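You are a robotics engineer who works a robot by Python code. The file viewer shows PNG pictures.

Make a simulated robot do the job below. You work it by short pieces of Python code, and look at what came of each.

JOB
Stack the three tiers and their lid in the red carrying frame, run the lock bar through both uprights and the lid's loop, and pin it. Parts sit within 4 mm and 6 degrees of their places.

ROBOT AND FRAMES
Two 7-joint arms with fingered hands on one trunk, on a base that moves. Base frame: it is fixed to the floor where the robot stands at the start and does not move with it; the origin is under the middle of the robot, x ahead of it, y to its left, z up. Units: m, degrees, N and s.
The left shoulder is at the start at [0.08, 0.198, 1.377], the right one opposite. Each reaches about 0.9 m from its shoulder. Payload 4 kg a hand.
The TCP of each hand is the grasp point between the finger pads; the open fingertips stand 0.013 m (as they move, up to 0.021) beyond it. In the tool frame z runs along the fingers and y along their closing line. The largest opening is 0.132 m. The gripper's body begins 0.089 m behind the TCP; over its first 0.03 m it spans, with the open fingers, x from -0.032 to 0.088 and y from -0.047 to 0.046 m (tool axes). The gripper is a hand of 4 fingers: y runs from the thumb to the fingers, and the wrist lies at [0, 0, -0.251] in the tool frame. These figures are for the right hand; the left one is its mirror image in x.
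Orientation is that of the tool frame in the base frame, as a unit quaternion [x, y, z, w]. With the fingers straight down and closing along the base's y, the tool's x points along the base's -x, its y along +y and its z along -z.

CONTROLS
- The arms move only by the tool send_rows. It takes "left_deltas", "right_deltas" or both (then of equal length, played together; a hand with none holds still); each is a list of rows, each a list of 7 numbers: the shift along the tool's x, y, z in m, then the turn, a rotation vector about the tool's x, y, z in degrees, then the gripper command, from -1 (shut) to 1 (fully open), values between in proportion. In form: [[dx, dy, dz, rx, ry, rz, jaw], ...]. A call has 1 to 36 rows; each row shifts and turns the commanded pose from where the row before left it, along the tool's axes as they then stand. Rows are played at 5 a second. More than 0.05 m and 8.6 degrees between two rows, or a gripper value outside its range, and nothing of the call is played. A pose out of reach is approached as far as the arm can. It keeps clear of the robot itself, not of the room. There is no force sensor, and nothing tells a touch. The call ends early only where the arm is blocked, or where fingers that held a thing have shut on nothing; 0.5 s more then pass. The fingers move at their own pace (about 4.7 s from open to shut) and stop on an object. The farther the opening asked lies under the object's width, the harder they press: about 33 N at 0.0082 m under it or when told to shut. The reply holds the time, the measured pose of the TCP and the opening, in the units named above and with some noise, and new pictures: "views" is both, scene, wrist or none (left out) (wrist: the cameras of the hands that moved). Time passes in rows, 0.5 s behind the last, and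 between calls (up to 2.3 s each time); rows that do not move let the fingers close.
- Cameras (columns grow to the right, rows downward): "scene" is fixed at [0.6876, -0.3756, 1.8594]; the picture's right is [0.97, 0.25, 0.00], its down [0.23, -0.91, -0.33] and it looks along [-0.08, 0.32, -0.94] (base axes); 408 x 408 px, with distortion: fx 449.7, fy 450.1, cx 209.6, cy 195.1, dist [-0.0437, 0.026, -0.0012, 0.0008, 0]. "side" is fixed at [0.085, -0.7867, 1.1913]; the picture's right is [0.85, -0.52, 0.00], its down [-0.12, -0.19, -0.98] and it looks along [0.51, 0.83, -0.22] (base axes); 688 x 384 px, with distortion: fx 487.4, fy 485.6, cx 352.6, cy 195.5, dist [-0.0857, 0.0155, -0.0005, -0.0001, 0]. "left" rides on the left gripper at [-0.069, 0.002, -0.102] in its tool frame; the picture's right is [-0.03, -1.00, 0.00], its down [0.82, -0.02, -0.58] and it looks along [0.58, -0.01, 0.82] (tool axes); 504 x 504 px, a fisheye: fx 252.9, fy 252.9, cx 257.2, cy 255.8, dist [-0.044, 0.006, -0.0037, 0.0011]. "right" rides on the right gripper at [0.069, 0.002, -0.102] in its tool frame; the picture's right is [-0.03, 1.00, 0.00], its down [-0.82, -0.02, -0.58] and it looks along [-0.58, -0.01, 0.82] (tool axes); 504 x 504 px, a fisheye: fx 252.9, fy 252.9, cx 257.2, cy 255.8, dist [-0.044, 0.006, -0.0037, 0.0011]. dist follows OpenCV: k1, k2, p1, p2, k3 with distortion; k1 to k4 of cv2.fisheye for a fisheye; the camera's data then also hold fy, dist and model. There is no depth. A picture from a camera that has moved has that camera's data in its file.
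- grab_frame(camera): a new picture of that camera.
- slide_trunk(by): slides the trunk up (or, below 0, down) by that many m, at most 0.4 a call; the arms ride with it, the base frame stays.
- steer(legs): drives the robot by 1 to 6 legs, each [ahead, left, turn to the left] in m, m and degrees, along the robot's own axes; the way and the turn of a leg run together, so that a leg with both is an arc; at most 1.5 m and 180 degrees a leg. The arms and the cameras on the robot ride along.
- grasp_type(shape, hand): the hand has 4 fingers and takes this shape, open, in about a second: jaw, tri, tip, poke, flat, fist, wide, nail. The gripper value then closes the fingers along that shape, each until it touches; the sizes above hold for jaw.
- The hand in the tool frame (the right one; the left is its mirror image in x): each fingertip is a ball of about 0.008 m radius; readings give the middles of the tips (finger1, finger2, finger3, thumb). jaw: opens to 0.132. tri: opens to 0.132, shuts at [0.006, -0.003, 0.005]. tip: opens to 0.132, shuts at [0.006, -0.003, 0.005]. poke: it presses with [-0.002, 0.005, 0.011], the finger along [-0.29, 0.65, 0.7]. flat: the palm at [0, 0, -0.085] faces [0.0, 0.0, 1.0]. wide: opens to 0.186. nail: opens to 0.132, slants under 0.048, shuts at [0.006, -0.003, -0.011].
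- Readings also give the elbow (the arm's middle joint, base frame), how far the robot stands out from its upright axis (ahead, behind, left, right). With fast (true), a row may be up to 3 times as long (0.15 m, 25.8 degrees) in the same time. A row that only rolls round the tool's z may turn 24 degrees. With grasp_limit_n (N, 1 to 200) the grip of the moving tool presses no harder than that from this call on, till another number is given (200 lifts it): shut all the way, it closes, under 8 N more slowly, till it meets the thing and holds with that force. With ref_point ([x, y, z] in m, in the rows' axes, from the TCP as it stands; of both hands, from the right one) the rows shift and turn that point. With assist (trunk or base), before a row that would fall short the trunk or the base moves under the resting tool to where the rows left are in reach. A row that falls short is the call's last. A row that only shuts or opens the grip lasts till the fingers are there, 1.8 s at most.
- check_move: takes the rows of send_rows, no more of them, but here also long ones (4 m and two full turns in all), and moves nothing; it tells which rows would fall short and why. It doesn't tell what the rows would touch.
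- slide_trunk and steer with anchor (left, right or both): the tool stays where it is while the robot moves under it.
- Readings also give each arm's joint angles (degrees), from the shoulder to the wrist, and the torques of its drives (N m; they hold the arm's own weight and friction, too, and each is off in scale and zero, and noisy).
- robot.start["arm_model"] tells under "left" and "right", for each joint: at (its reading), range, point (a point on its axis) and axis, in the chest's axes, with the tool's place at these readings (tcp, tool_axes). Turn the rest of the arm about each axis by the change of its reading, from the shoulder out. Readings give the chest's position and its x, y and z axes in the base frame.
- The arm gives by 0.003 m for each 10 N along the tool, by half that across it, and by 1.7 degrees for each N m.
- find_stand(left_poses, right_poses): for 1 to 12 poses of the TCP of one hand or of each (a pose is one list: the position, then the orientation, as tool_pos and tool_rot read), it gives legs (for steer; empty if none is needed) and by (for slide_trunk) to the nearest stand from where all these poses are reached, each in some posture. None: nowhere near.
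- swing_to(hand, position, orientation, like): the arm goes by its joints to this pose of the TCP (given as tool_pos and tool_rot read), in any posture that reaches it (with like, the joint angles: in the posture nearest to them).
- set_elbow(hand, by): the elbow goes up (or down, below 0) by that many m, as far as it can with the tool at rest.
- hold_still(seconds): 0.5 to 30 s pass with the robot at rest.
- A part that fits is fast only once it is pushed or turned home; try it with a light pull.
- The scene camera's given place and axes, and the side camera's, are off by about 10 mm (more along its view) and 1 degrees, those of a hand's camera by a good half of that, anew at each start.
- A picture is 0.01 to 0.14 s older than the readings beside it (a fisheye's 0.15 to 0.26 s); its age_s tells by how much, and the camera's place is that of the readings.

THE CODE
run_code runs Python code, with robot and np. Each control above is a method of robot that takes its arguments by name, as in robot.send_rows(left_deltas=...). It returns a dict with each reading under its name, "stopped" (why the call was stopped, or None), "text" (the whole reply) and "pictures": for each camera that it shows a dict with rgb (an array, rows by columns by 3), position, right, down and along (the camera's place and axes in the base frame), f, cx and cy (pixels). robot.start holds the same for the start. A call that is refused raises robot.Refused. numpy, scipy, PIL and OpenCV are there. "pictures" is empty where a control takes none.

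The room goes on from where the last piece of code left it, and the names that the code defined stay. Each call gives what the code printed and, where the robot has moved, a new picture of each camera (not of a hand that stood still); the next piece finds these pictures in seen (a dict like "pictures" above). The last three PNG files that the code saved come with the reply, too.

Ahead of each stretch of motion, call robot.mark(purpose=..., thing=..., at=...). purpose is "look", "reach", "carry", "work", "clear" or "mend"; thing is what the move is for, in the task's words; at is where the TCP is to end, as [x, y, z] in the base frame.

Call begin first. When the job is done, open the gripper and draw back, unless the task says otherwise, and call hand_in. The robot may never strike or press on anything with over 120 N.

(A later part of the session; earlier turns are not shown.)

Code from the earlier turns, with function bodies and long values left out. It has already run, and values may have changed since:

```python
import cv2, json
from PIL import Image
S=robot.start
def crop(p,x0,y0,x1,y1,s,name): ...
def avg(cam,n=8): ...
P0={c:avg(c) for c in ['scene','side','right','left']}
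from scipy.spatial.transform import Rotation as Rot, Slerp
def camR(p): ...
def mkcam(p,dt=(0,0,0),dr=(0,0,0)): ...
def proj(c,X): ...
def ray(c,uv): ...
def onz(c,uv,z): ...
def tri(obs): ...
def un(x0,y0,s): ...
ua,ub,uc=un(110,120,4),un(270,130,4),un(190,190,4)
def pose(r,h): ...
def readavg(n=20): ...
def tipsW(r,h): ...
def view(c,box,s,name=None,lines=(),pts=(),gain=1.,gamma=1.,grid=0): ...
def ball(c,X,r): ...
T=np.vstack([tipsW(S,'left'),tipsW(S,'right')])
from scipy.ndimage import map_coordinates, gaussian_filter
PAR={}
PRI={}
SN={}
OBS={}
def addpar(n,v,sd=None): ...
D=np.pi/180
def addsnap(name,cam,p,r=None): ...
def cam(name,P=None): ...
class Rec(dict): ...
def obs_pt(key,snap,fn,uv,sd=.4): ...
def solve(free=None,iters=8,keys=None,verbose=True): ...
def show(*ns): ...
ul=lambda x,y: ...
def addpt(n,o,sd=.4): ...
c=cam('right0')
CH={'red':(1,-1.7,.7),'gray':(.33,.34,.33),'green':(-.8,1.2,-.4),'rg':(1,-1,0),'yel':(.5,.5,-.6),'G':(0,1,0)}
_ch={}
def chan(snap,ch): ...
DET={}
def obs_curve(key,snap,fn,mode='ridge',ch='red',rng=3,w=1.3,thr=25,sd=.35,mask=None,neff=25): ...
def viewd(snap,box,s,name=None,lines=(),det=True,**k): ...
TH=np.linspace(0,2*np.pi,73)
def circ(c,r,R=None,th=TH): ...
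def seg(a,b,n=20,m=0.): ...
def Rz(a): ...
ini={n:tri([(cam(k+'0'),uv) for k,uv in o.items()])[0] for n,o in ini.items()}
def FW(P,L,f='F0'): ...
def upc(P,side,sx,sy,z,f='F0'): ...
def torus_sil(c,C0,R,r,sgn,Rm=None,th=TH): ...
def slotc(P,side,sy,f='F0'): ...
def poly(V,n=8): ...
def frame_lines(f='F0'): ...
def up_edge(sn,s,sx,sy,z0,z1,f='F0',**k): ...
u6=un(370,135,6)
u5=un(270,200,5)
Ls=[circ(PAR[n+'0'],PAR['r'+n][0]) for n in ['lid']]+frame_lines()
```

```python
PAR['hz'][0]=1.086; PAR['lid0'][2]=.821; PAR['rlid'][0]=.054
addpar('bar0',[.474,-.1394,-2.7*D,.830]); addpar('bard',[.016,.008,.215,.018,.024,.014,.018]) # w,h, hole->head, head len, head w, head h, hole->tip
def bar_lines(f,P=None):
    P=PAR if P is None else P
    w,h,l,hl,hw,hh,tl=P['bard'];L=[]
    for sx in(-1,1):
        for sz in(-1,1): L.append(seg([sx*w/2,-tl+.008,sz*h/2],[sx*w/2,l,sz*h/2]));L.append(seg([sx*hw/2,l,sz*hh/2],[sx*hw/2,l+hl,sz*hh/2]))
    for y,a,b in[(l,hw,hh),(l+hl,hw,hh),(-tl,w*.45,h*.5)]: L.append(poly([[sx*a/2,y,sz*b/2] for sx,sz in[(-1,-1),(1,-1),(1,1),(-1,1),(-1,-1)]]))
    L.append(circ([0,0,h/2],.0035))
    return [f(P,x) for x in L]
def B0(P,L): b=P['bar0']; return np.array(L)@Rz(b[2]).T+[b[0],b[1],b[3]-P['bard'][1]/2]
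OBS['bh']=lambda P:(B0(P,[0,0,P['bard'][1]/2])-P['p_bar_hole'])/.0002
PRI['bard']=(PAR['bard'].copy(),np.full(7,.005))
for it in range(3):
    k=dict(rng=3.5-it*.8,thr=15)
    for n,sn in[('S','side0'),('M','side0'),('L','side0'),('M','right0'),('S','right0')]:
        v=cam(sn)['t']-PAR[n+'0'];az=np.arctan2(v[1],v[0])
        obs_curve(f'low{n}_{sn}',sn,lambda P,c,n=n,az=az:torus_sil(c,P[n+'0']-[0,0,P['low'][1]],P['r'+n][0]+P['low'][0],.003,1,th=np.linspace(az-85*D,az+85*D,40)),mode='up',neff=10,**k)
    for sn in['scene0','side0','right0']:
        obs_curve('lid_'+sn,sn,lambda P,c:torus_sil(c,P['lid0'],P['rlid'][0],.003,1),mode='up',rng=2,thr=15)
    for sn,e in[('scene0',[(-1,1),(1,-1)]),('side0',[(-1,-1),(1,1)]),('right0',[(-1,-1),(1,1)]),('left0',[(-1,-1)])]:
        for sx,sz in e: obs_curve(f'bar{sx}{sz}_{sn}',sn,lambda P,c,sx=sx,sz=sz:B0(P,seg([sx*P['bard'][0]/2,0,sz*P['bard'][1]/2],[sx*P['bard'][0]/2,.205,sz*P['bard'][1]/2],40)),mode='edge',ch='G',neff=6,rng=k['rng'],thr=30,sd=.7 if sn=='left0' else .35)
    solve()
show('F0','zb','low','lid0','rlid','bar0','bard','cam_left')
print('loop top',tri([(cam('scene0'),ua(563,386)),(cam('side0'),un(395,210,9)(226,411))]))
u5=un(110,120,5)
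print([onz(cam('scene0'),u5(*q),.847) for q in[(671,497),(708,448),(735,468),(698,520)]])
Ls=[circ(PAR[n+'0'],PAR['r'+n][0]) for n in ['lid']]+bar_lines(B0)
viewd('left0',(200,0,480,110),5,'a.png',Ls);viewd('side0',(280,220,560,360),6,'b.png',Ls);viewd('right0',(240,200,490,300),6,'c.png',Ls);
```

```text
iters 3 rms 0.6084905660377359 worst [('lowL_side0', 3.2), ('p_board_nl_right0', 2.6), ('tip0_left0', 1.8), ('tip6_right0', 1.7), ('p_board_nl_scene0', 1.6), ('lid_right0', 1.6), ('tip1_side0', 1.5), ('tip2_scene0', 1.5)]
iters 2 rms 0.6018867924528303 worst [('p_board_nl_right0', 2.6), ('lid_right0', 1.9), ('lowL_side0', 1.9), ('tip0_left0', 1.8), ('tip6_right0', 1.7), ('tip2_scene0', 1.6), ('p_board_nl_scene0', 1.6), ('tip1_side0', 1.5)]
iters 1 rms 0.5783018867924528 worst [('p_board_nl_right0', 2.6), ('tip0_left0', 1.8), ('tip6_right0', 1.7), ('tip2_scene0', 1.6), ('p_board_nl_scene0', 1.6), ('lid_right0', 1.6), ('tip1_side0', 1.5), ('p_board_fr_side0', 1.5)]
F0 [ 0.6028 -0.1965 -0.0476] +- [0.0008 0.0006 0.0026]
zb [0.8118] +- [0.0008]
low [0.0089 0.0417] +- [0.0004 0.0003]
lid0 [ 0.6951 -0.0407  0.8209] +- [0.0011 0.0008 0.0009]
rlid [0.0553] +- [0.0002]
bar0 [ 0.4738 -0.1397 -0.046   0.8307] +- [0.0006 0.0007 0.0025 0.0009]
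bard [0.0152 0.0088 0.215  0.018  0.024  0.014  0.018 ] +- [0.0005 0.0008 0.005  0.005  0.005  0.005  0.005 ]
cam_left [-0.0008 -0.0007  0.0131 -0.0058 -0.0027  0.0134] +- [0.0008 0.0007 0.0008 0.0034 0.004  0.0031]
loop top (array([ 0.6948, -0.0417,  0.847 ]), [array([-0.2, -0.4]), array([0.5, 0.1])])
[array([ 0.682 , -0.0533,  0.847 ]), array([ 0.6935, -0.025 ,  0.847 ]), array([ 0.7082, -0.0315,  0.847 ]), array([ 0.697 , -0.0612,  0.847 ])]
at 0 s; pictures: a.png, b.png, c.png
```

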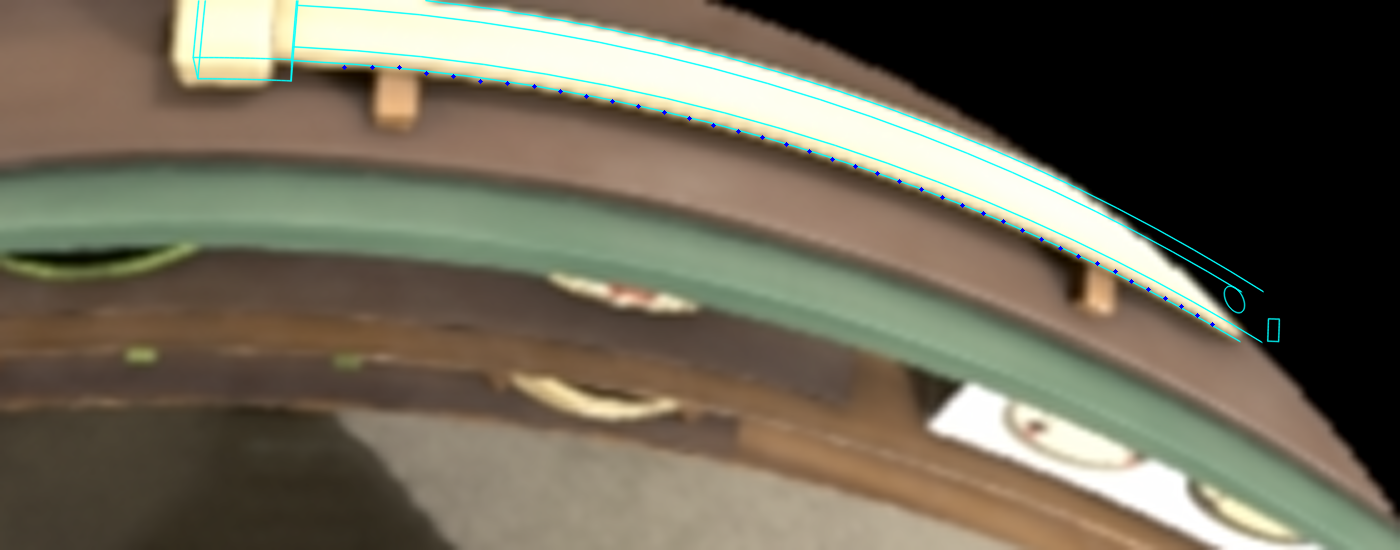

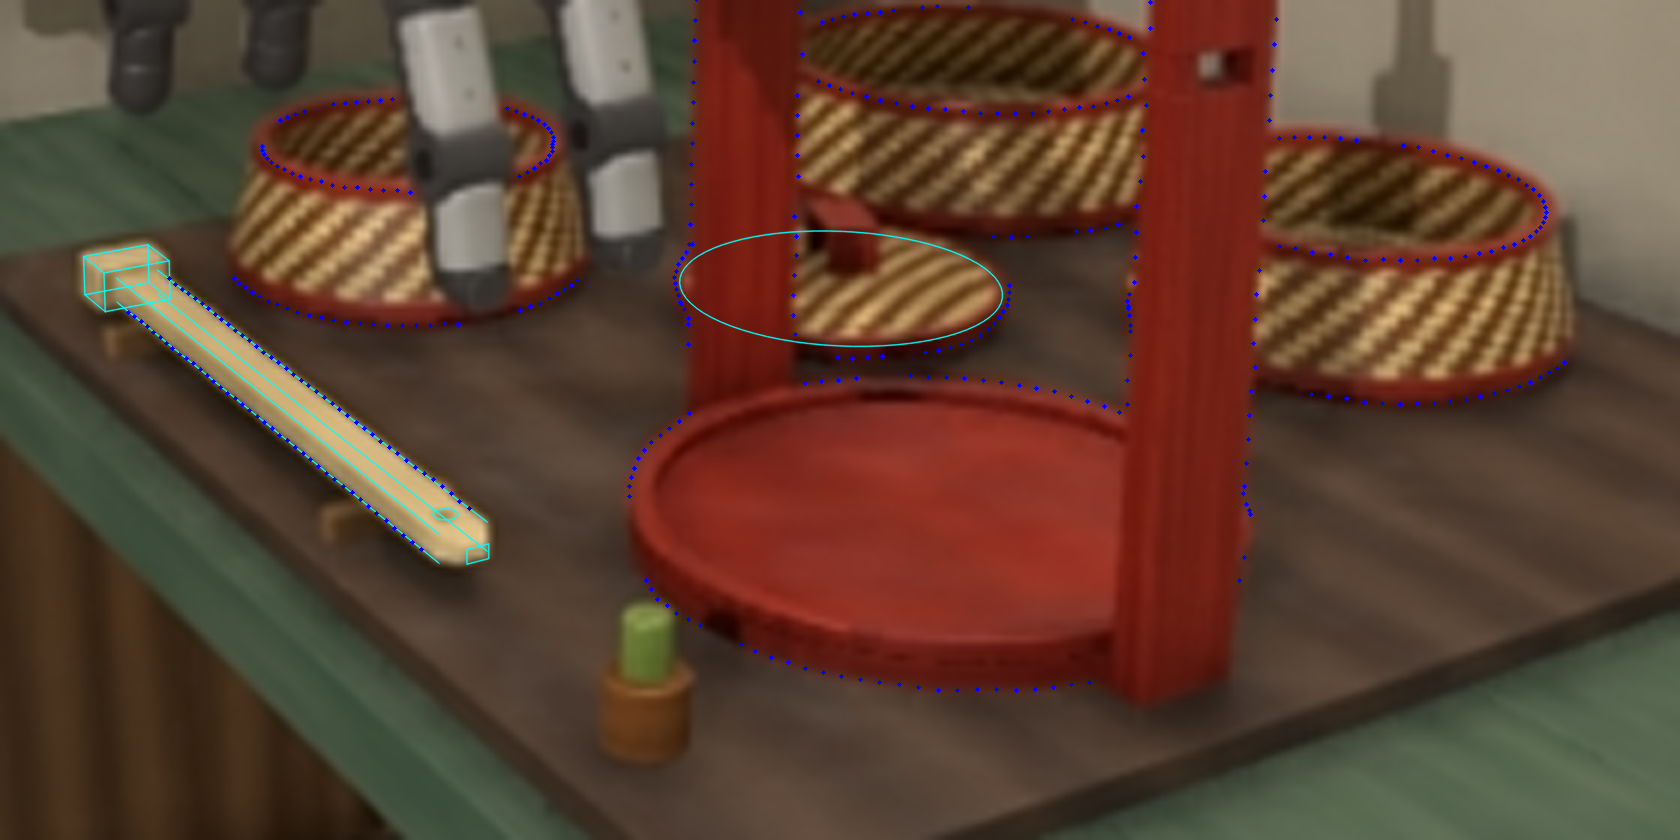

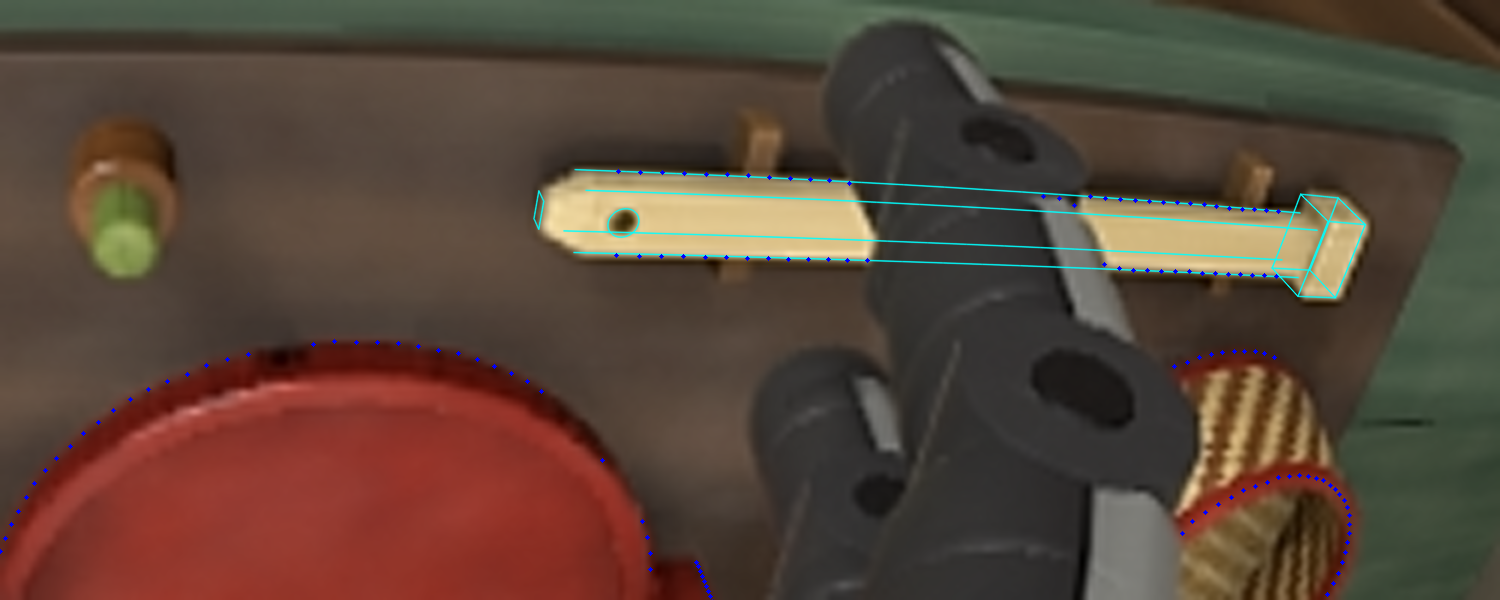

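```python
AM=S['arm_model']
def fk(h,q,chest):
    m=AM[h];R=np.eye(3);t=np.zeros(3);pts=[];ax=[]
    for i in range(7):
        p=R@np.array(m['point'][i])+t;a=R@np.array(m['axis'][i]);a/=np.linalg.norm(a);pts.append(p);ax.append(a)
        Ri=cv2.Rodrigues(a*(q[i]-m['at'][i])*D)[0];R=Ri@R;t=Ri@(t-p)+p
    cp,cR=chest
    return cR@(R@np.array(m['tcp'])+t)+cp,cR@R@np.array(m['tool_axes']).T,np.array(pts)@cR.T+cp,np.array(ax)@cR.T
def ik(h,q,chest,p,R,n=60):
    q=np.array(q,float);lo,hi=np.array(AM[h]['range']).T
    for it in range(n):
        tp,tR,pts,ax=fk(h,q,chest);e=np.r_[p-tp,.3*Rot.from_matrix(R@tR.T).as_rotvec()]
        if np.linalg.norm(e)<2e-4: break
        J=np.vstack([np.cross(ax,tp-pts).T,.3*ax.T]);act=np.ones(7)
        for k in range(3):
            Ja=J*act;dq=Ja.T@np.linalg.solve(Ja@Ja.T+1e-4*np.eye(6),e)/D
            b=((q+dq<lo+2)&(dq<0))|((q+dq>hi-2)&(dq>0))
            if not b.any(): break
            act[b]=0
        q=np.clip(q+dq*min(1,8/np.abs(dq).max()),lo,hi)
    return q,np.linalg.norm(e)
def chest_of(r): return np.array(r['chest position']),np.array(r['chest axes']).T
def leanR(h,az,t):
    # wrist leans toward azimuth az by t; camera on the under side
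    u=np.array([np.cos(az*D),np.sin(az*D),0]);z=-(u*np.sin(t*D)+np.array([0,0,np.cos(t*D)]))
    c=u*np.cos(t*D)-np.array([0,0,np.sin(t*D)]);x=c if h=='right' else -c
    return np.array([x,np.cross(z,x),z]).T
def frame_pts(f='F0'):
    P=PAR;L=[]
    for s in(-1,1):
        for sx in(-1,0,1):
            for sy in(-1,1): L.append(np.c_[seg(upc(P,s,sx,sy,.812,f),upc(P,s,sx,sy,None,f),46),np.zeros(46)])
        th=np.linspace(0,np.pi/2,8);a=P['Fd'][0]
        L.append(np.c_[FW(P,np.c_[0*th,s*(a-.025+.025*np.cos(th)),1.061+.025*np.sin(th)],f),np.full(8,.007)])
        L.append(np.c_[FW(P,seg([0,s*a,1.036],[0,s*a,1.061],6),f),np.full(6,.007)])
    L.append(np.c_[FW(P,seg([0,-.075,1.086],[0,.075,1.086],30),f),np.full(30,.007)])
    return np.vstack(L)
FP=frame_pts()
def dseg(X,a,b):
    d=b-a;t=np.clip((X-a)@d/(d@d+1e-12),0,1);return np.linalg.norm(X-a-t[:,None]*d,axis=1)
def caps(h,q,chest,p,R,op):
    _,_,pts,ax=fk(h,q,chest);s=1 if h=='right' else -1;W=lambda v:p+R@np.array(v)
    C=[('l1',pts[1],pts[2],.075),('l2',pts[2],pts[3],.075),('fa',pts[3],pts[4],.055),('fa',pts[4],pts[5],.046),('wr',pts[5],pts[5],.06),('neck',pts[5],W([0,0,-.12]),.043),
       ('body',W([0,-.015,-.105]),W([0,.015,-.105]),.037),('cam',W([s*.03,0,-.11]),W([s*.072,0,-.106]),.02)]
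    for sx in(-1,1):
        for sy in(-1,1):
            y=op/2+.008;C+=[('fing',W([sx*.018,sy*y,.005]),W([sx*.018,sy*y,-.016]),.009),('fing',W([sx*.018,sy*y,-.016]),W([sx*.018,sy*(.028+.5*y),-.045]),.011),('fing',W([sx*.018,sy*(.028+.5*y),-.045]),W([sx*.018,sy*.035,-.09]),.011)]
    return C
def clear(C):
    o={}
    for n,a,b,r in C: o[n]=min(o.get(n,9),(dseg(FP[:,:3],a,b)-FP[:,3]).min()-r)
    n=min(o,key=o.get)
    return n,round(o[n],3),'ymax',round(max(max(a[1],b[1])+r for _,a,b,r in C),3)
def chestat(x,y,psi,dz=0): return np.array([x,y,1.3767+dz]),Rz(psi*D)
Fc=PAR['F0']
keys=[('Lpre',[.80,.05,.92],170,25),('L',[.834,.047,.845],170,25),('Lway',[.56,.03,.92],165,25),('front',[.49,-.1,.9],165,25),('front2',[.51,-.19,.87],170,25),('place',[.603,-.197,.856],170,25),('out',[.53,-.19,.92],170,25),('way',[.53,-.02,.95],150,25),
('Mpre',[.77,-.06,.92],120,25),('M',[.83,-.147,.845],120,25),('way',[.58,.02,.93],150,25),('front',[.5,-.1,.93],165,25),('placeM',[.603,-.197,.90],170,25),('S',[.591,.073,.845],165,30),('front',[.51,-.1,.96],170,30),('placeS',[.603,-.197,.947],177,30),('lidp',[.603,-.197,.99],177,40)]
for st in [(.13,-.02,-22,0),(.11,-.02,-20,-.1)]:
    ch=chestat(*st);q=np.array([-28.5,-55.9,81.7,88.2,117.2,151.1,56]);print(st,fk('left',q,ch)[2][1])
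    for n,p,az,t in keys:
        R=leanR('left',az,t);q,e=ik('left',q,ch,np.array(p),R,200);print(n,np.round(q),round(e,4),clear(caps('left',q,ch,np.array(p),R,.1)))
c=cam('left0');u=un(50,180,3)
print('base rear',[onz(c,u(*q),.25) for q in[(555,222),(818,205),(527,188),(516,155)]])
print('wall',[onz(c,q,0) for q in[(183,100),(183,200),(188,250)]])
```

```text
(0.13, -0.02, -22, 0) [0.2772 0.1339 1.3769]
Lpre [ 13.  -5.  45.  65. 151.  96.  60.] 0.0 ('fa', np.float64(0.137), 'ymax', np.float64(0.211))
L [ 13.   6.  32.  53. 158.  79.  66.] 0.0001 ('fa', np.float64(0.128), 'ymax', np.float64(0.209))
Lway [  1.   6.  32.  53. 155.  79.  74.] 0.2727 ('fa', np.float64(0.045), 'ymax', np.float64(0.209))
front [-40. -46.  50.  98. 130. 103. 103.] 0.0 ('fing', np.float64(0.073), 'ymax', np.float64(0.315))
front2 [-45. -25.  46.  78. 127. 104. 114.] 0.0 ('fing', np.float64(0.054), 'ymax', np.float64(0.274))
place [-33. -13.  42.  68. 134.  95. 107.] 0.0 ('fing', np.float64(0.022), 'ymax', np.float64(0.239))
out [-42. -26.  53.  80. 124. 112. 104.] 0.0001 ('fing', np.float64(0.038), 'ymax', np.float64(0.274))
way [-10. -56.  54. 111. 148. 101.  61.] 0.0 ('fing', np.float64(0.067), 'ymax', np.float64(0.283))
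Mpre [  4.   1.  46.  63. 148. 117.  11.] 0.0628 ('fing', np.float64(0.076), 'ymax', np.float64(0.209))
M [ -8.  -4.  46.  63. 148.  97.  33.] 0.1401 ('wr', np.float64(0.018), 'ymax', np.float64(0.215))
way [  6. -49.  52. 105. 155. 100.  46.] 0.0 ('fing', np.float64(0.05), 'ymax', np.float64(0.244))
front [-38. -45.  51. 102. 127. 110.  96.] 0.0 ('fing', np.float64(0.065), 'ymax', np.float64(0.311))
placeM [-33. -14.  45.  73. 130. 104. 101.] 0.0 ('fing', np.float64(0.022), 'ymax', np.float64(0.241))
S [ 14. -37.  21. 111. 162.  77.  61.] 0.0001 ('fing', np.float64(0.096), 'ymax', np.float64(0.225))
front [-41. -35.  38. 113. 116. 119.  95.] 0.0 ('fing', np.float64(0.062), 'ymax', np.float64(0.294))
placeS [-36.  -7.  34.  87. 117. 116. 100.] 0.0 ('neck', np.float64(0.019), 'ymax', np.float64(0.227))
lidp [-41. -11.  36.  92. 108. 115. 103.] 0.0001 ('fing', np.float64(0.024), 'ymax', np.float64(0.237))
(0.11, -0.02, -20, -0.1) [0.2517 0.1389 1.2769]
Lpre [ 11.  -0.  56.  60. 144. 111.  53.] 0.0 ('fa', np.float64(0.132), 'ymax', np.float64(0.214))
L [ 11.   8.  43.  53. 152.  95.  60.] 0.0 ('fa', np.float64(0.128), 'ymax', np.float64(0.214))
Lway [ -2. -53.  67. 107. 137. 118.  56.] 0.0 ('fing', np.float64(0.06), 'ymax', np.float64(0.264))
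front [-37. -47.  65. 100. 121. 123.  84.] 0.0 ('fing', np.float64(0.073), 'ymax', np.float64(0.317))
front2 [-44. -25.  60.  79. 118. 121.  96.] 0.0 ('fing', np.float64(0.054), 'ymax', np.float64(0.278))
place [-32. -12.  53.  69. 127. 112.  93.] 0.0 ('fing', np.float64(0.022), 'ymax', np.float64(0.241))
out [-41. -24.  67.  77. 114. 129.  87.] 0.0002 ('fing', np.float64(0.038), 'ymax', np.float64(0.273))
way [-10. -56.  72. 108. 137. 125.  46.] 0.0 ('fing', np.float64(0.067), 'ymax', np.float64(0.283))
Mpre [  7.   8.  50.  57. 158. 119.   7.] 0.0001 ('fing', np.float64(0.076), 'ymax', np.float64(0.214))
M [ -4.  26.  34.  41. 158.  98.  25.] 0.0448 ('fa', np.float64(0.022), 'ymax', np.float64(0.214))
way [  4. -39.  57. 110. 139. 131.  31.] 0.0 ('fing', np.float64(0.05), 'ymax', np.float64(0.242))
front [-35. -36.  57. 107. 111. 138.  70.] 0.0 ('fing', np.float64(0.065), 'ymax', np.float64(0.296))
placeM [-32.  -5.  44.  81. 119. 126.  81.] 0.0 ('fing', np.float64(0.022), 'ymax', np.float64(0.225))
S [ 11. -39.  37. 115. 152. 100.  53.] 0.0 ('fing', np.float64(0.096), 'ymax', np.float64(0.23))
front [-38. -38.  62. 106. 104. 139.  74.] 0.0 ('fing', np.float64(0.062), 'ymax', np.float64(0.301))
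placeS [-36.  -6.  52.  79. 108. 131.  84.] 0.0 ('neck', np.float64(0.019), 'ymax', np.float64(0.229))
lidp [-40.  -9.  55.  83. 101. 128.  86.] 0.0 ('fing', np.float64(0.024), 'ymax', np.float64(0.237))
base rear [array([-0.2115,  0.1546,  0.25  ]), array([-0.1796, -0.1992,  0.25  ]), array([-0.1576,  0.1893,  0.25  ]), array([-0.1079,  0.2007,  0.25  ])]
wall [array([0.3948, 0.38  , 0.    ]), array([-0.0791,  0.4158,  0.    ]), array([-0.3664,  0.4278,  0.    ])]
at 0 s; pictures: none, as the robot has not moved
```

```python
for st in [(.13,0,-20),(.15,0,-15),(.15,.02,-20),(.18,0,0),(.14,0,-30)]:
  for dz in[-.1,-.17,-.24]:
    ch=chestat(*st,dz);out=[]
    for az in[110,125,140]:
        R=leanR('left',az,24);p=np.array([.83,-.147,.847]);q,e=ik('left',[0,10,45,55,140,110,40],ch,p,R,100)
        cl=clear(caps('left',q,ch,p,R,.1));out.append(f"az{az} J5={q[4]:.0f} J34={q[2]:.0f},{q[3]:.0f} e={e:.3f} {cl[0]} {cl[1]}")
    print(st,dz,' | '.join(out))
```

```text
(0.13, 0, -20) -0.1 az110 J5=140 J34=45,47 e=0.116 fa 0.014 | az125 J5=140 J34=45,45 e=0.099 fa -0.005 | az140 J5=158 J34=29,45 e=0.000 fa 0.026
(0.13, 0, -20) -0.17 az110 J5=140 J34=45,47 e=0.086 fa 0.022 | az125 J5=159 J34=37,43 e=0.000 fa 0.043 | az140 J5=153 J34=37,47 e=0.000 fa 0.023
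(0.13, 0, -20) -0.24 az110 J5=158 J34=41,36 e=0.000 fa 0.058 | az125 J5=153 J34=43,42 e=0.000 fa 0.043 | az140 J5=147 J34=43,46 e=0.000 fa 0.023
(0.15, 0, -15) -0.1 az110 J5=140 J34=45,47 e=0.115 fa 0.017 | az125 J5=148 J34=41,42 e=0.066 fa 0.011 | az140 J5=158 J34=29,45 e=0.000 fa 0.029
(0.15, 0, -15) -0.17 az110 J5=146 J34=37,49 e=0.060 fa 0.036 | az125 J5=159 J34=37,43 e=0.000 fa 0.045 | az140 J5=152 J34=37,47 e=0.000 fa 0.026
(0.15, 0, -15) -0.24 az110 J5=158 J34=41,37 e=0.000 fa 0.062 | az125 J5=153 J34=43,42 e=0.000 fa 0.045 | az140 J5=147 J34=43,46 e=0.000 fa 0.026
(0.15, 0.02, -20) -0.1 az110 J5=140 J34=45,46 e=0.110 fa 0.02 | az125 J5=148 J34=41,44 e=0.061 fa 0.017 | az140 J5=157 J34=31,48 e=0.000 fa 0.031
(0.15, 0.02, -20) -0.17 az110 J5=161 J34=30,47 e=0.000 fa 0.065 | az125 J5=157 J34=38,46 e=0.000 fa 0.048 | az140 J5=151 J34=38,49 e=0.000 fa 0.029
(0.15, 0.02, -20) -0.24 az110 J5=157 J34=43,39 e=0.000 fa 0.065 | az125 J5=152 J34=45,44 e=0.000 fa 0.048 | az140 J5=145 J34=45,48 e=0.000 fa 0.029
(0.18, 0, 0) -0.1 az110 J5=140 J34=45,53 e=0.134 fa 0.023 | az125 J5=150 J34=41,33 e=0.068 fa 0.014 | az140 J5=160 J34=23,38 e=0.000 fa 0.033
(0.18, 0, 0) -0.17 az110 J5=151 J34=38,39 e=0.059 fa 0.039 | az125 J5=161 J34=29,37 e=0.000 fa 0.05 | az140 J5=154 J34=30,41 e=0.000 fa 0.029
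(0.18, 0, 0) -0.24 az110 J5=161 J34=32,31 e=0.000 fa 0.066 | az125 J5=156 J34=35,37 e=0.000 fa 0.049 | az140 J5=149 J34=36,40 e=0.000 fa 0.029
(0.14, 0, -30) -0.1 az110 J5=140 J34=45,53 e=0.096 fa 0.017 | az125 J5=162 J34=36,52 e=0.000 fa 0.041 | az140 J5=156 J34=37,55 e=0.000 fa 0.022
(0.14, 0, -30) -0.17 az110 J5=160 J34=42,48 e=0.000 fa 0.055 | az125 J5=156 J34=45,52 e=0.000 fa 0.04 | az140 J5=150 J34=45,56 e=0.000 fa 0.021
(0.14, 0, -30) -0.24 az110 J5=154 J34=51,44 e=0.000 fa 0.053 | az125 J5=150 J34=52,50 e=0.000 fa 0.04 | az140 J5=144 J34=52,54 e=0.000 fa 0.021
at 0 s; pictures: none, as the robot has not moved
```

```python
R00=Rot.from_quat([0,1,0,0]).as_matrix()
MR={h:R00.T@camR(P0[h]) for h in('left','right')}
MT={'left':np.array([-.069,.002,-.102]),'right':np.array([.069,.002,-.102])}
def tcp_from(p,h):
    R=camR(p)@MR[h].T; return p['position']-R@MT[h],R
def tcp(h): return tcp_from(robot.grab_frame(camera=h)['pictures'][h],h)
NT=np.array([[.018,.074,.005],[-.018,.074,.005],[-.018,-.074,.005],[.018,-.074,.005]])
for i,h in enumerate(('left','right')):
    p,R=tcp(h);print(h,p);T[4*i:4*i+4]=p+(NT*[(-1,1)[i],1,1])@R.T
OBS.pop('p_board_nl_right0');solve();show('F0','zb','L0','M0','S0','slot','cam_left','cam_right')
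CMD={h:tcp(h) for h in('left','right')};GR={'left':1.,'right':1.};LAST=S
def g_of(op): return float(np.clip(op/.066-1,-1,1))
from scipy.interpolate import PchipInterpolator, CubicSpline
def dense(P,Rs,G,n=400):
    P=np.array(P,float);Rr=Rot.from_matrix(np.array(Rs))
    d=np.linalg.norm(np.diff(P,axis=0),axis=1)+.15*(Rr[:-1].inv()*Rr[1:]).magnitude()+1e-5
    u=np.r_[0,np.cumsum(d)];s=np.linspace(0,u[-1],n);s[-1]=u[-1]
    return PchipInterpolator(u,P)(s),Slerp(u,Rr)(s),np.interp(s,u,G)
def timed(dn,v=.035,w=7.5,N=None):
    P,R,G=dn;d=np.maximum(np.linalg.norm(np.diff(P,axis=0),axis=1)/v,(R[:-1].inv()*R[1:]).magnitude()/D/w)+1e-9
    u=np.r_[0,np.cumsum(d)]
    def prof(N): i=np.arange(N);return np.minimum(1,np.minimum(i+1,N-i)/3)
    if N is None:
        N=1
        while prof(N).sum()<u[-1]: N+=1
    s=np.cumsum(prof(N));s=np.minimum(s/s[-1]*u[-1],u[-1])
    return [(np.array([np.interp(x,u,P[:,k]) for k in range(3)]),Slerp(u,R)(x).as_matrix(),float(np.interp(x,u,G))) for x in s]
def path(h,wps,**k):
    P=[CMD[h][0]];Rs=[CMD[h][1]];G=[GR[h]]
    for w in wps:
        P.append(np.array(w[0]));Rs.append(Rs[-1] if len(w)<2 or w[1] is None else w[1]);G.append(G[-1] if len(w)<3 else w[2])
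    return timed(dense(P,Rs,G),**k)
def rows_of(h,tr):
    p,R=CMD[h];rows=[]
    for q,Q,g in tr:
        rows.append([*map(float,R.T@(q-p)),*map(float,Rot.from_matrix(R.T@Q).as_rotvec()/D),g]);p,R=q,Q
    return rows
def sim(h,tr,every=3,chest=None,q=None,extra=None):
    q=LAST[h+'_joint angles'] if q is None else q;ch=chest or chest_of(LAST)
    for i,(p,R,g) in enumerate(tr):
        q,e=ik(h,q,ch,p,R)
        if i%every==0 or i==len(tr)-1: print(i,np.round(p,3),np.round(q).astype(int),round(e,3),*clear(caps(h,q,ch,p,R,(g+1)*.066)),'elb z',round(fk(h,q,ch)[2][3][2],2),extra(p,R) if extra else '')
    return q
def chk(**trs): print(robot.check_move(**{h+'_deltas':rows_of(h,t) for h,t in trs.items()})['text'])
def report(r,hs):
    global LAST;LAST=r
    print('t',r['time_s'],'stopped',r['stopped'],'chest',r['chest position'])
    for h in hs:
        p,R=tcp(h);print(h,'tcp',p,'err mm',np.round((p-CMD[h][0])*1e3,1),'deg',np.round(Rot.from_matrix(R@CMD[h][1].T).as_rotvec()/D,2),'read',r[h+'_tool_pos'],'open',r[h+'_opening'],'\n q',r[h+'_joint angles'],'tau',r[h+'_joint torques'],'\n tips',r[h+'_fingertips'])
def go(opts={},**trs):
    r=robot.send_rows(**{h+'_deltas':rows_of(h,t) for h,t in trs.items()},**opts)
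    for h,t in trs.items(): CMD[h]=t[-1][:2];GR[h]=t[-1][2]
    report(r,trs)
    if r['stopped']:
        print(r['text'])
        for h in trs: CMD[h]=tcp(h)
    return r
s=np.linspace(0,1,9)[1:]
pl=np.array([.44,.20,.955]);pr=np.array([.16,-.475,.986])
tl=path('left',[(CMD['left'][0]*(1-a)+pl*a,leanR('left',186*a,24*a**3),1+(g_of(.09)-1)*a) for a in s],w=8.3)
tr=path('right',[([.31,-.40,.986],leanR('right',205,0)),(pr,leanR('right',230,0))],N=len(tl))
print(len(tl));q=sim('left',tl);sim('right',tr,6);chk(left=tl,right=tr)
```

```text
left [0.3107 0.0735 0.9862]
right [ 0.3894 -0.2445  0.9863]
iters 3 rms 0.518095238095238 worst [('lid_right0', 1.6), ('p_board_nl_scene0', 1.5), ('p_board_nl_side0', 1.5), ('p_board_fr_side0', 1.5), ('tip6_right0', 1.4), ('upRtop2', 1.4), ('tip2_scene0', 1.3), ('p_board_nr_side0', 1.3)]
F0 [ 0.6044 -0.1956 -0.046 ] +- [0.0008 0.0005 0.0025]
zb [0.8113] +- [0.0008]
L0 [0.835  0.0487 0.8588] +- [0.0016 0.0011 0.0009]
M0 [ 0.8313 -0.1455  0.859 ] +- [0.0014 0.0009 0.0008]
S0 [0.5917 0.0749 0.859 ] +- [0.001  0.0009 0.0008]
slot [0.9804 0.0192 0.012 ] +- [ 0.0006 31.6228 31.6228]
cam_left [-0.0008 -0.0008  0.0126 -0.005  -0.0034  0.0112] +- [0.0008 0.0006 0.0008 0.0034 0.004  0.003 ]
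cam_right [ 0.0013 -0.0016 -0.0072  0.0005 -0.0117  0.0058] +- [0.0007 0.0006 0.0009 0.0027 0.003  0.0023]
25
0 [0.313 0.075 0.986] [ -28  -55   81   88  117  151 -123] 0.0 cam 0.255 ymax 0.336 elb z 1.15 
3 [0.328 0.09  0.982] [ -23  -50   77   88  114  155 -108] 0.0 fing 0.241 ymax 0.323 elb z 1.14 
6 [0.345 0.107 0.978] [-18 -45  72  89 111 159 -92] 0.0 fing 0.238 ymax 0.31 elb z 1.13 
9 [0.362 0.124 0.974] [-13 -39  68  89 110 162 -74] 0.0 fing 0.239 ymax 0.297 elb z 1.12 
12 [0.379 0.14  0.97 ] [ -8 -34  62  91 112 162 -54] 0.0 fing 0.259 ymax 0.285 elb z 1.11 
15 [0.396 0.157 0.966] [ -3 -27  49  99 115 161 -33] 0.0 fing 0.29 ymax 0.276 elb z 1.09 
18 [0.413 0.173 0.962] [  1 -18  31 113 122 154  -5] 0.0 fing 0.276 ymax 0.273 elb z 1.06 
21 [0.429 0.189 0.958] [  1 -14  16 124 132 136  30] 0.0 fing 0.264 ymax 0.272 elb z 1.05 
24 [0.44  0.2   0.955] [ -2 -14  11 127 133 125  53] 0.0 fing 0.265 ymax 0.274 elb z 1.04 
0 [ 0.388 -0.249  0.986] [ 10 -38  74  81 109 160   9] 0.0 neck 0.163 ymax -0.106 elb z 1.13 
6 [ 0.36  -0.33   0.986] [ 25 -42  80  78 115 154 -12] 0.0 neck 0.192 ymax -0.075 elb z 1.14 
12 [ 0.307 -0.403  0.986] [ 42 -47  85  74 120 148 -38] 0.0 neck 0.259 ymax -0.041 elb z 1.15 
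18 [ 0.232 -0.452  0.986] [ 59 -53  91  72 124 142 -65] 0.0 fing 0.34 ymax -0.007 elb z 1.17 
24 [ 0.16  -0.475  0.986] [ 74 -56  93  73 125 141 -88] 0.0 fing 0.4 ymax 0.012 elb z 1.17 
right hand would fall short: row 14, 15, 16, 17, 18, 19, 20, 21, 22, 23, 24, 25 (row 14: the arm would meet the robot's body; short by 0.015 m and 3.0 degrees; another posture of the arm reaches the last pose; with assist the robot looks for a place from which the rows are in reach)
left fingertips at the last pose, as now bent (base frame): [[0.431, 0.125, 0.944], [0.464, 0.128, 0.959], [0.449, 0.275, 0.959], [0.416, 0.272, 0.944]]
right fingertips at the last pose, as now bent (base frame): [[0.09, -0.442, 0.982], [0.113, -0.414, 0.982], [0.226, -0.509, 0.982], [0.203, -0.537, 0.982]]
at 0 s; pictures: scene, side
```

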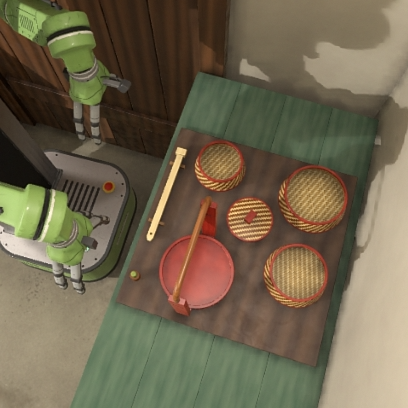

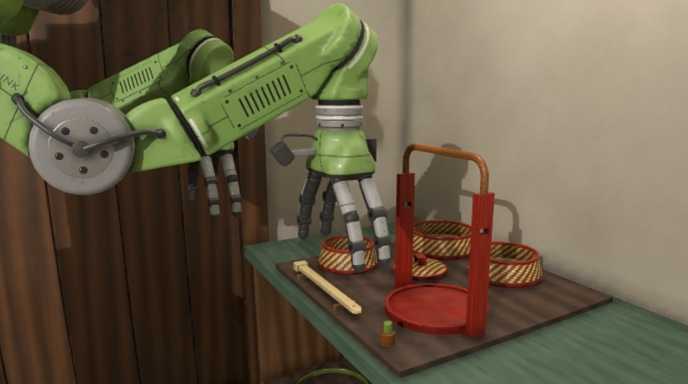

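```python
for pr in [np.array([.24,-.53,.87]),np.array([.25,-.56,.87])]:
    tr=path('right',[([.345,-.41,.935],leanR('right',205,0)),(pr,leanR('right',230,0))],N=len(tl))
    sim('right',tr,6);chk(left=tl,right=tr)
```

```text
0 [ 0.389 -0.249  0.985] [ 10 -38  74  81 109 160   9] 0.0 neck 0.162 ymax -0.106 elb z 1.13 
6 [ 0.374 -0.332  0.963] [ 25 -36  71  78 118 150  -9] 0.0 neck 0.173 ymax -0.082 elb z 1.12 
12 [ 0.343 -0.414  0.933] [ 39 -32  68  72 126 140 -29] 0.0 neck 0.223 ymax -0.067 elb z 1.12 
18 [ 0.294 -0.484  0.9  ] [ 53 -28  65  66 133 130 -49] 0.0 neck 0.3 ymax -0.06 elb z 1.12 
24 [ 0.24 -0.53  0.87] [ 64 -24  62  61 138 122 -66] 0.0 wr 0.362 ymax -0.061 elb z 1.11 
every row is in reach
left fingertips at the last pose, as now bent (base frame): [[0.431, 0.125, 0.944], [0.464, 0.128, 0.959], [0.449, 0.275, 0.959], [0.416, 0.272, 0.944]]
right fingertips at the last pose, as now bent (base frame): [[0.169, -0.497, 0.866], [0.193, -0.469, 0.866], [0.306, -0.564, 0.866], [0.283, -0.592, 0.866]]
0 [ 0.389 -0.25   0.985] [ 10 -38  74  81 109 160   9] 0.0 neck 0.162 ymax -0.106 elb z 1.13 
6 [ 0.37  -0.335  0.96 ] [ 25 -36  71  78 119 149 -10] 0.0 neck 0.176 ymax -0.081 elb z 1.12 
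12 [ 0.34  -0.422  0.931] [ 41 -31  68  72 127 139 -31] 0.0 neck 0.229 ymax -0.066 elb z 1.12 
18 [ 0.296 -0.501  0.898] [ 54 -24  64  63 134 129 -51] 0.0 neck 0.307 ymax -0.067 elb z 1.12 
24 [ 0.25 -0.56  0.87] [ 65 -16  59  55 139 121 -66] 0.0 wr 0.371 ymax -0.08 elb z 1.12 
every row is in reach
left fingertips at the last pose, as now bent (base frame): [[0.431, 0.125, 0.944], [0.464, 0.128, 0.959], [0.449, 0.275, 0.959], [0.416, 0.272, 0.944]]
right fingertips at the last pose, as now bent (base frame): [[0.179, -0.526, 0.866], [0.202, -0.499, 0.866], [0.316, -0.594, 0.866], [0.293, -0.622, 0.866]]
at 0 s; pictures: scene, side
```

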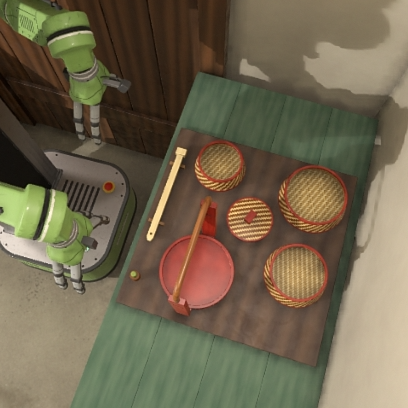

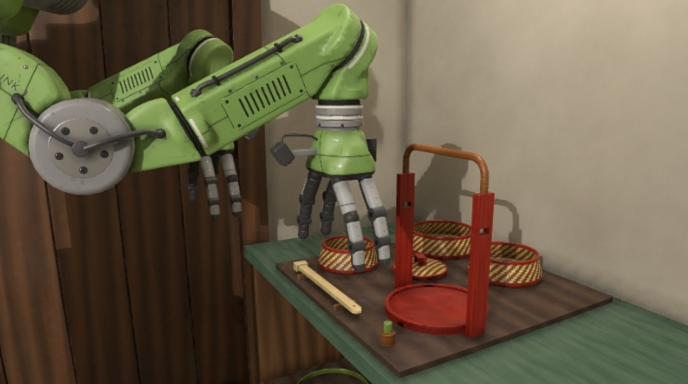

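```python
pr=np.array([.24,-.53,.87])
tr=path('right',[([.345,-.41,.935],leanR('right',205,0)),(pr,leanR('right',230,0))],N=len(tl))
robot.mark(purpose='reach',thing='large tier',at=pl.tolist())
r=go(left=tl,right=tr)
def snap(tag,cams=('scene','side','left'),n=3):
    for k in cams: addsnap(k+str(tag),k,avg(k,n),LAST)
    HP[tag]={h:tcp(h) for h in('left','right')}
HP={}
snap(1)
print(r['stands out'])
```

```text
t 6.2 stopped None chest [0.0017, -0.0011, 1.3778]
left tcp [0.44   0.2018 0.9562] err mm [-0.   1.8  1.2] deg [-0.14  0.15 -0.03] read [0.4374, 0.1998, 0.9548] open 0.087 
 q [-1.6, -28.0, 33.7, 114.1, 137.3, 118.2, 56.8] tau [0.22, 3.52, 7.76, 6.73, -0.15, -0.31, 0.01] 
 tips [[-0.0183, 0.0527, 0.0059], [0.0184, 0.0534, 0.0051], [0.0181, -0.0523, 0.0052], [-0.0177, -0.0531, 0.0048]]
right tcp [ 0.239  -0.5302  0.8704] err mm [-1.  -0.2  0.4] deg [-0.    0.17  0.11] read [0.2366, -0.5318, 0.8708] open 0.1319 
 q [64.6, -26.8, 67.5, 56.0, 139.2, 119.4, -65.3] tau [-0.23, 7.36, 10.56, 5.66, 0.05, -0.01, -0.02] 
 tips [[0.0181, 0.0729, 0.0046], [-0.0175, 0.0739, 0.0051], [-0.0181, -0.0743, 0.0052], [0.0175, -0.0741, 0.0051]]
[0.475, 0.275, 0.275, 0.609]
at 6 s; pictures: scene, right, left, side
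```

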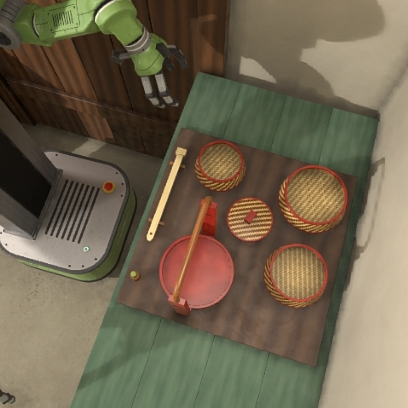

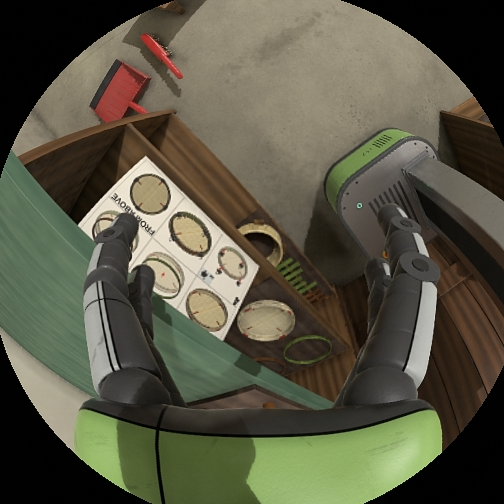

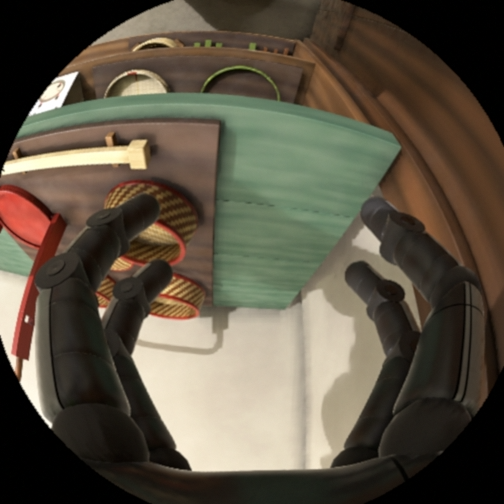

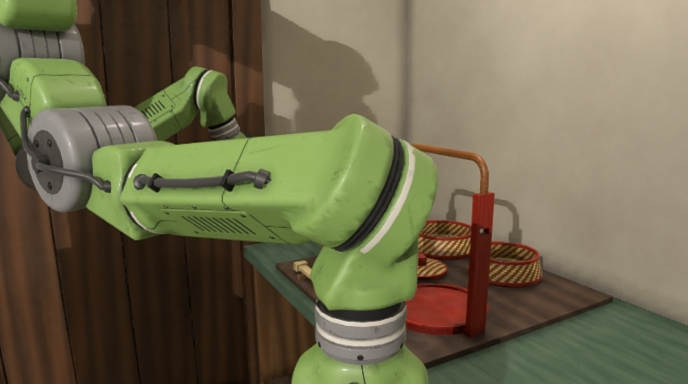

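```python
view(cam('left1'),(20,180,500,480),3,'a.png',gamma=.5)
view(cam('left0'),(20,180,500,480),3,'b.png',gamma=.5);
view(cam('left1'),(0,100,260,380),5,'c.png',gamma=.8);
```

```text
at 6 s; pictures: a.png, b.png, c.png
```

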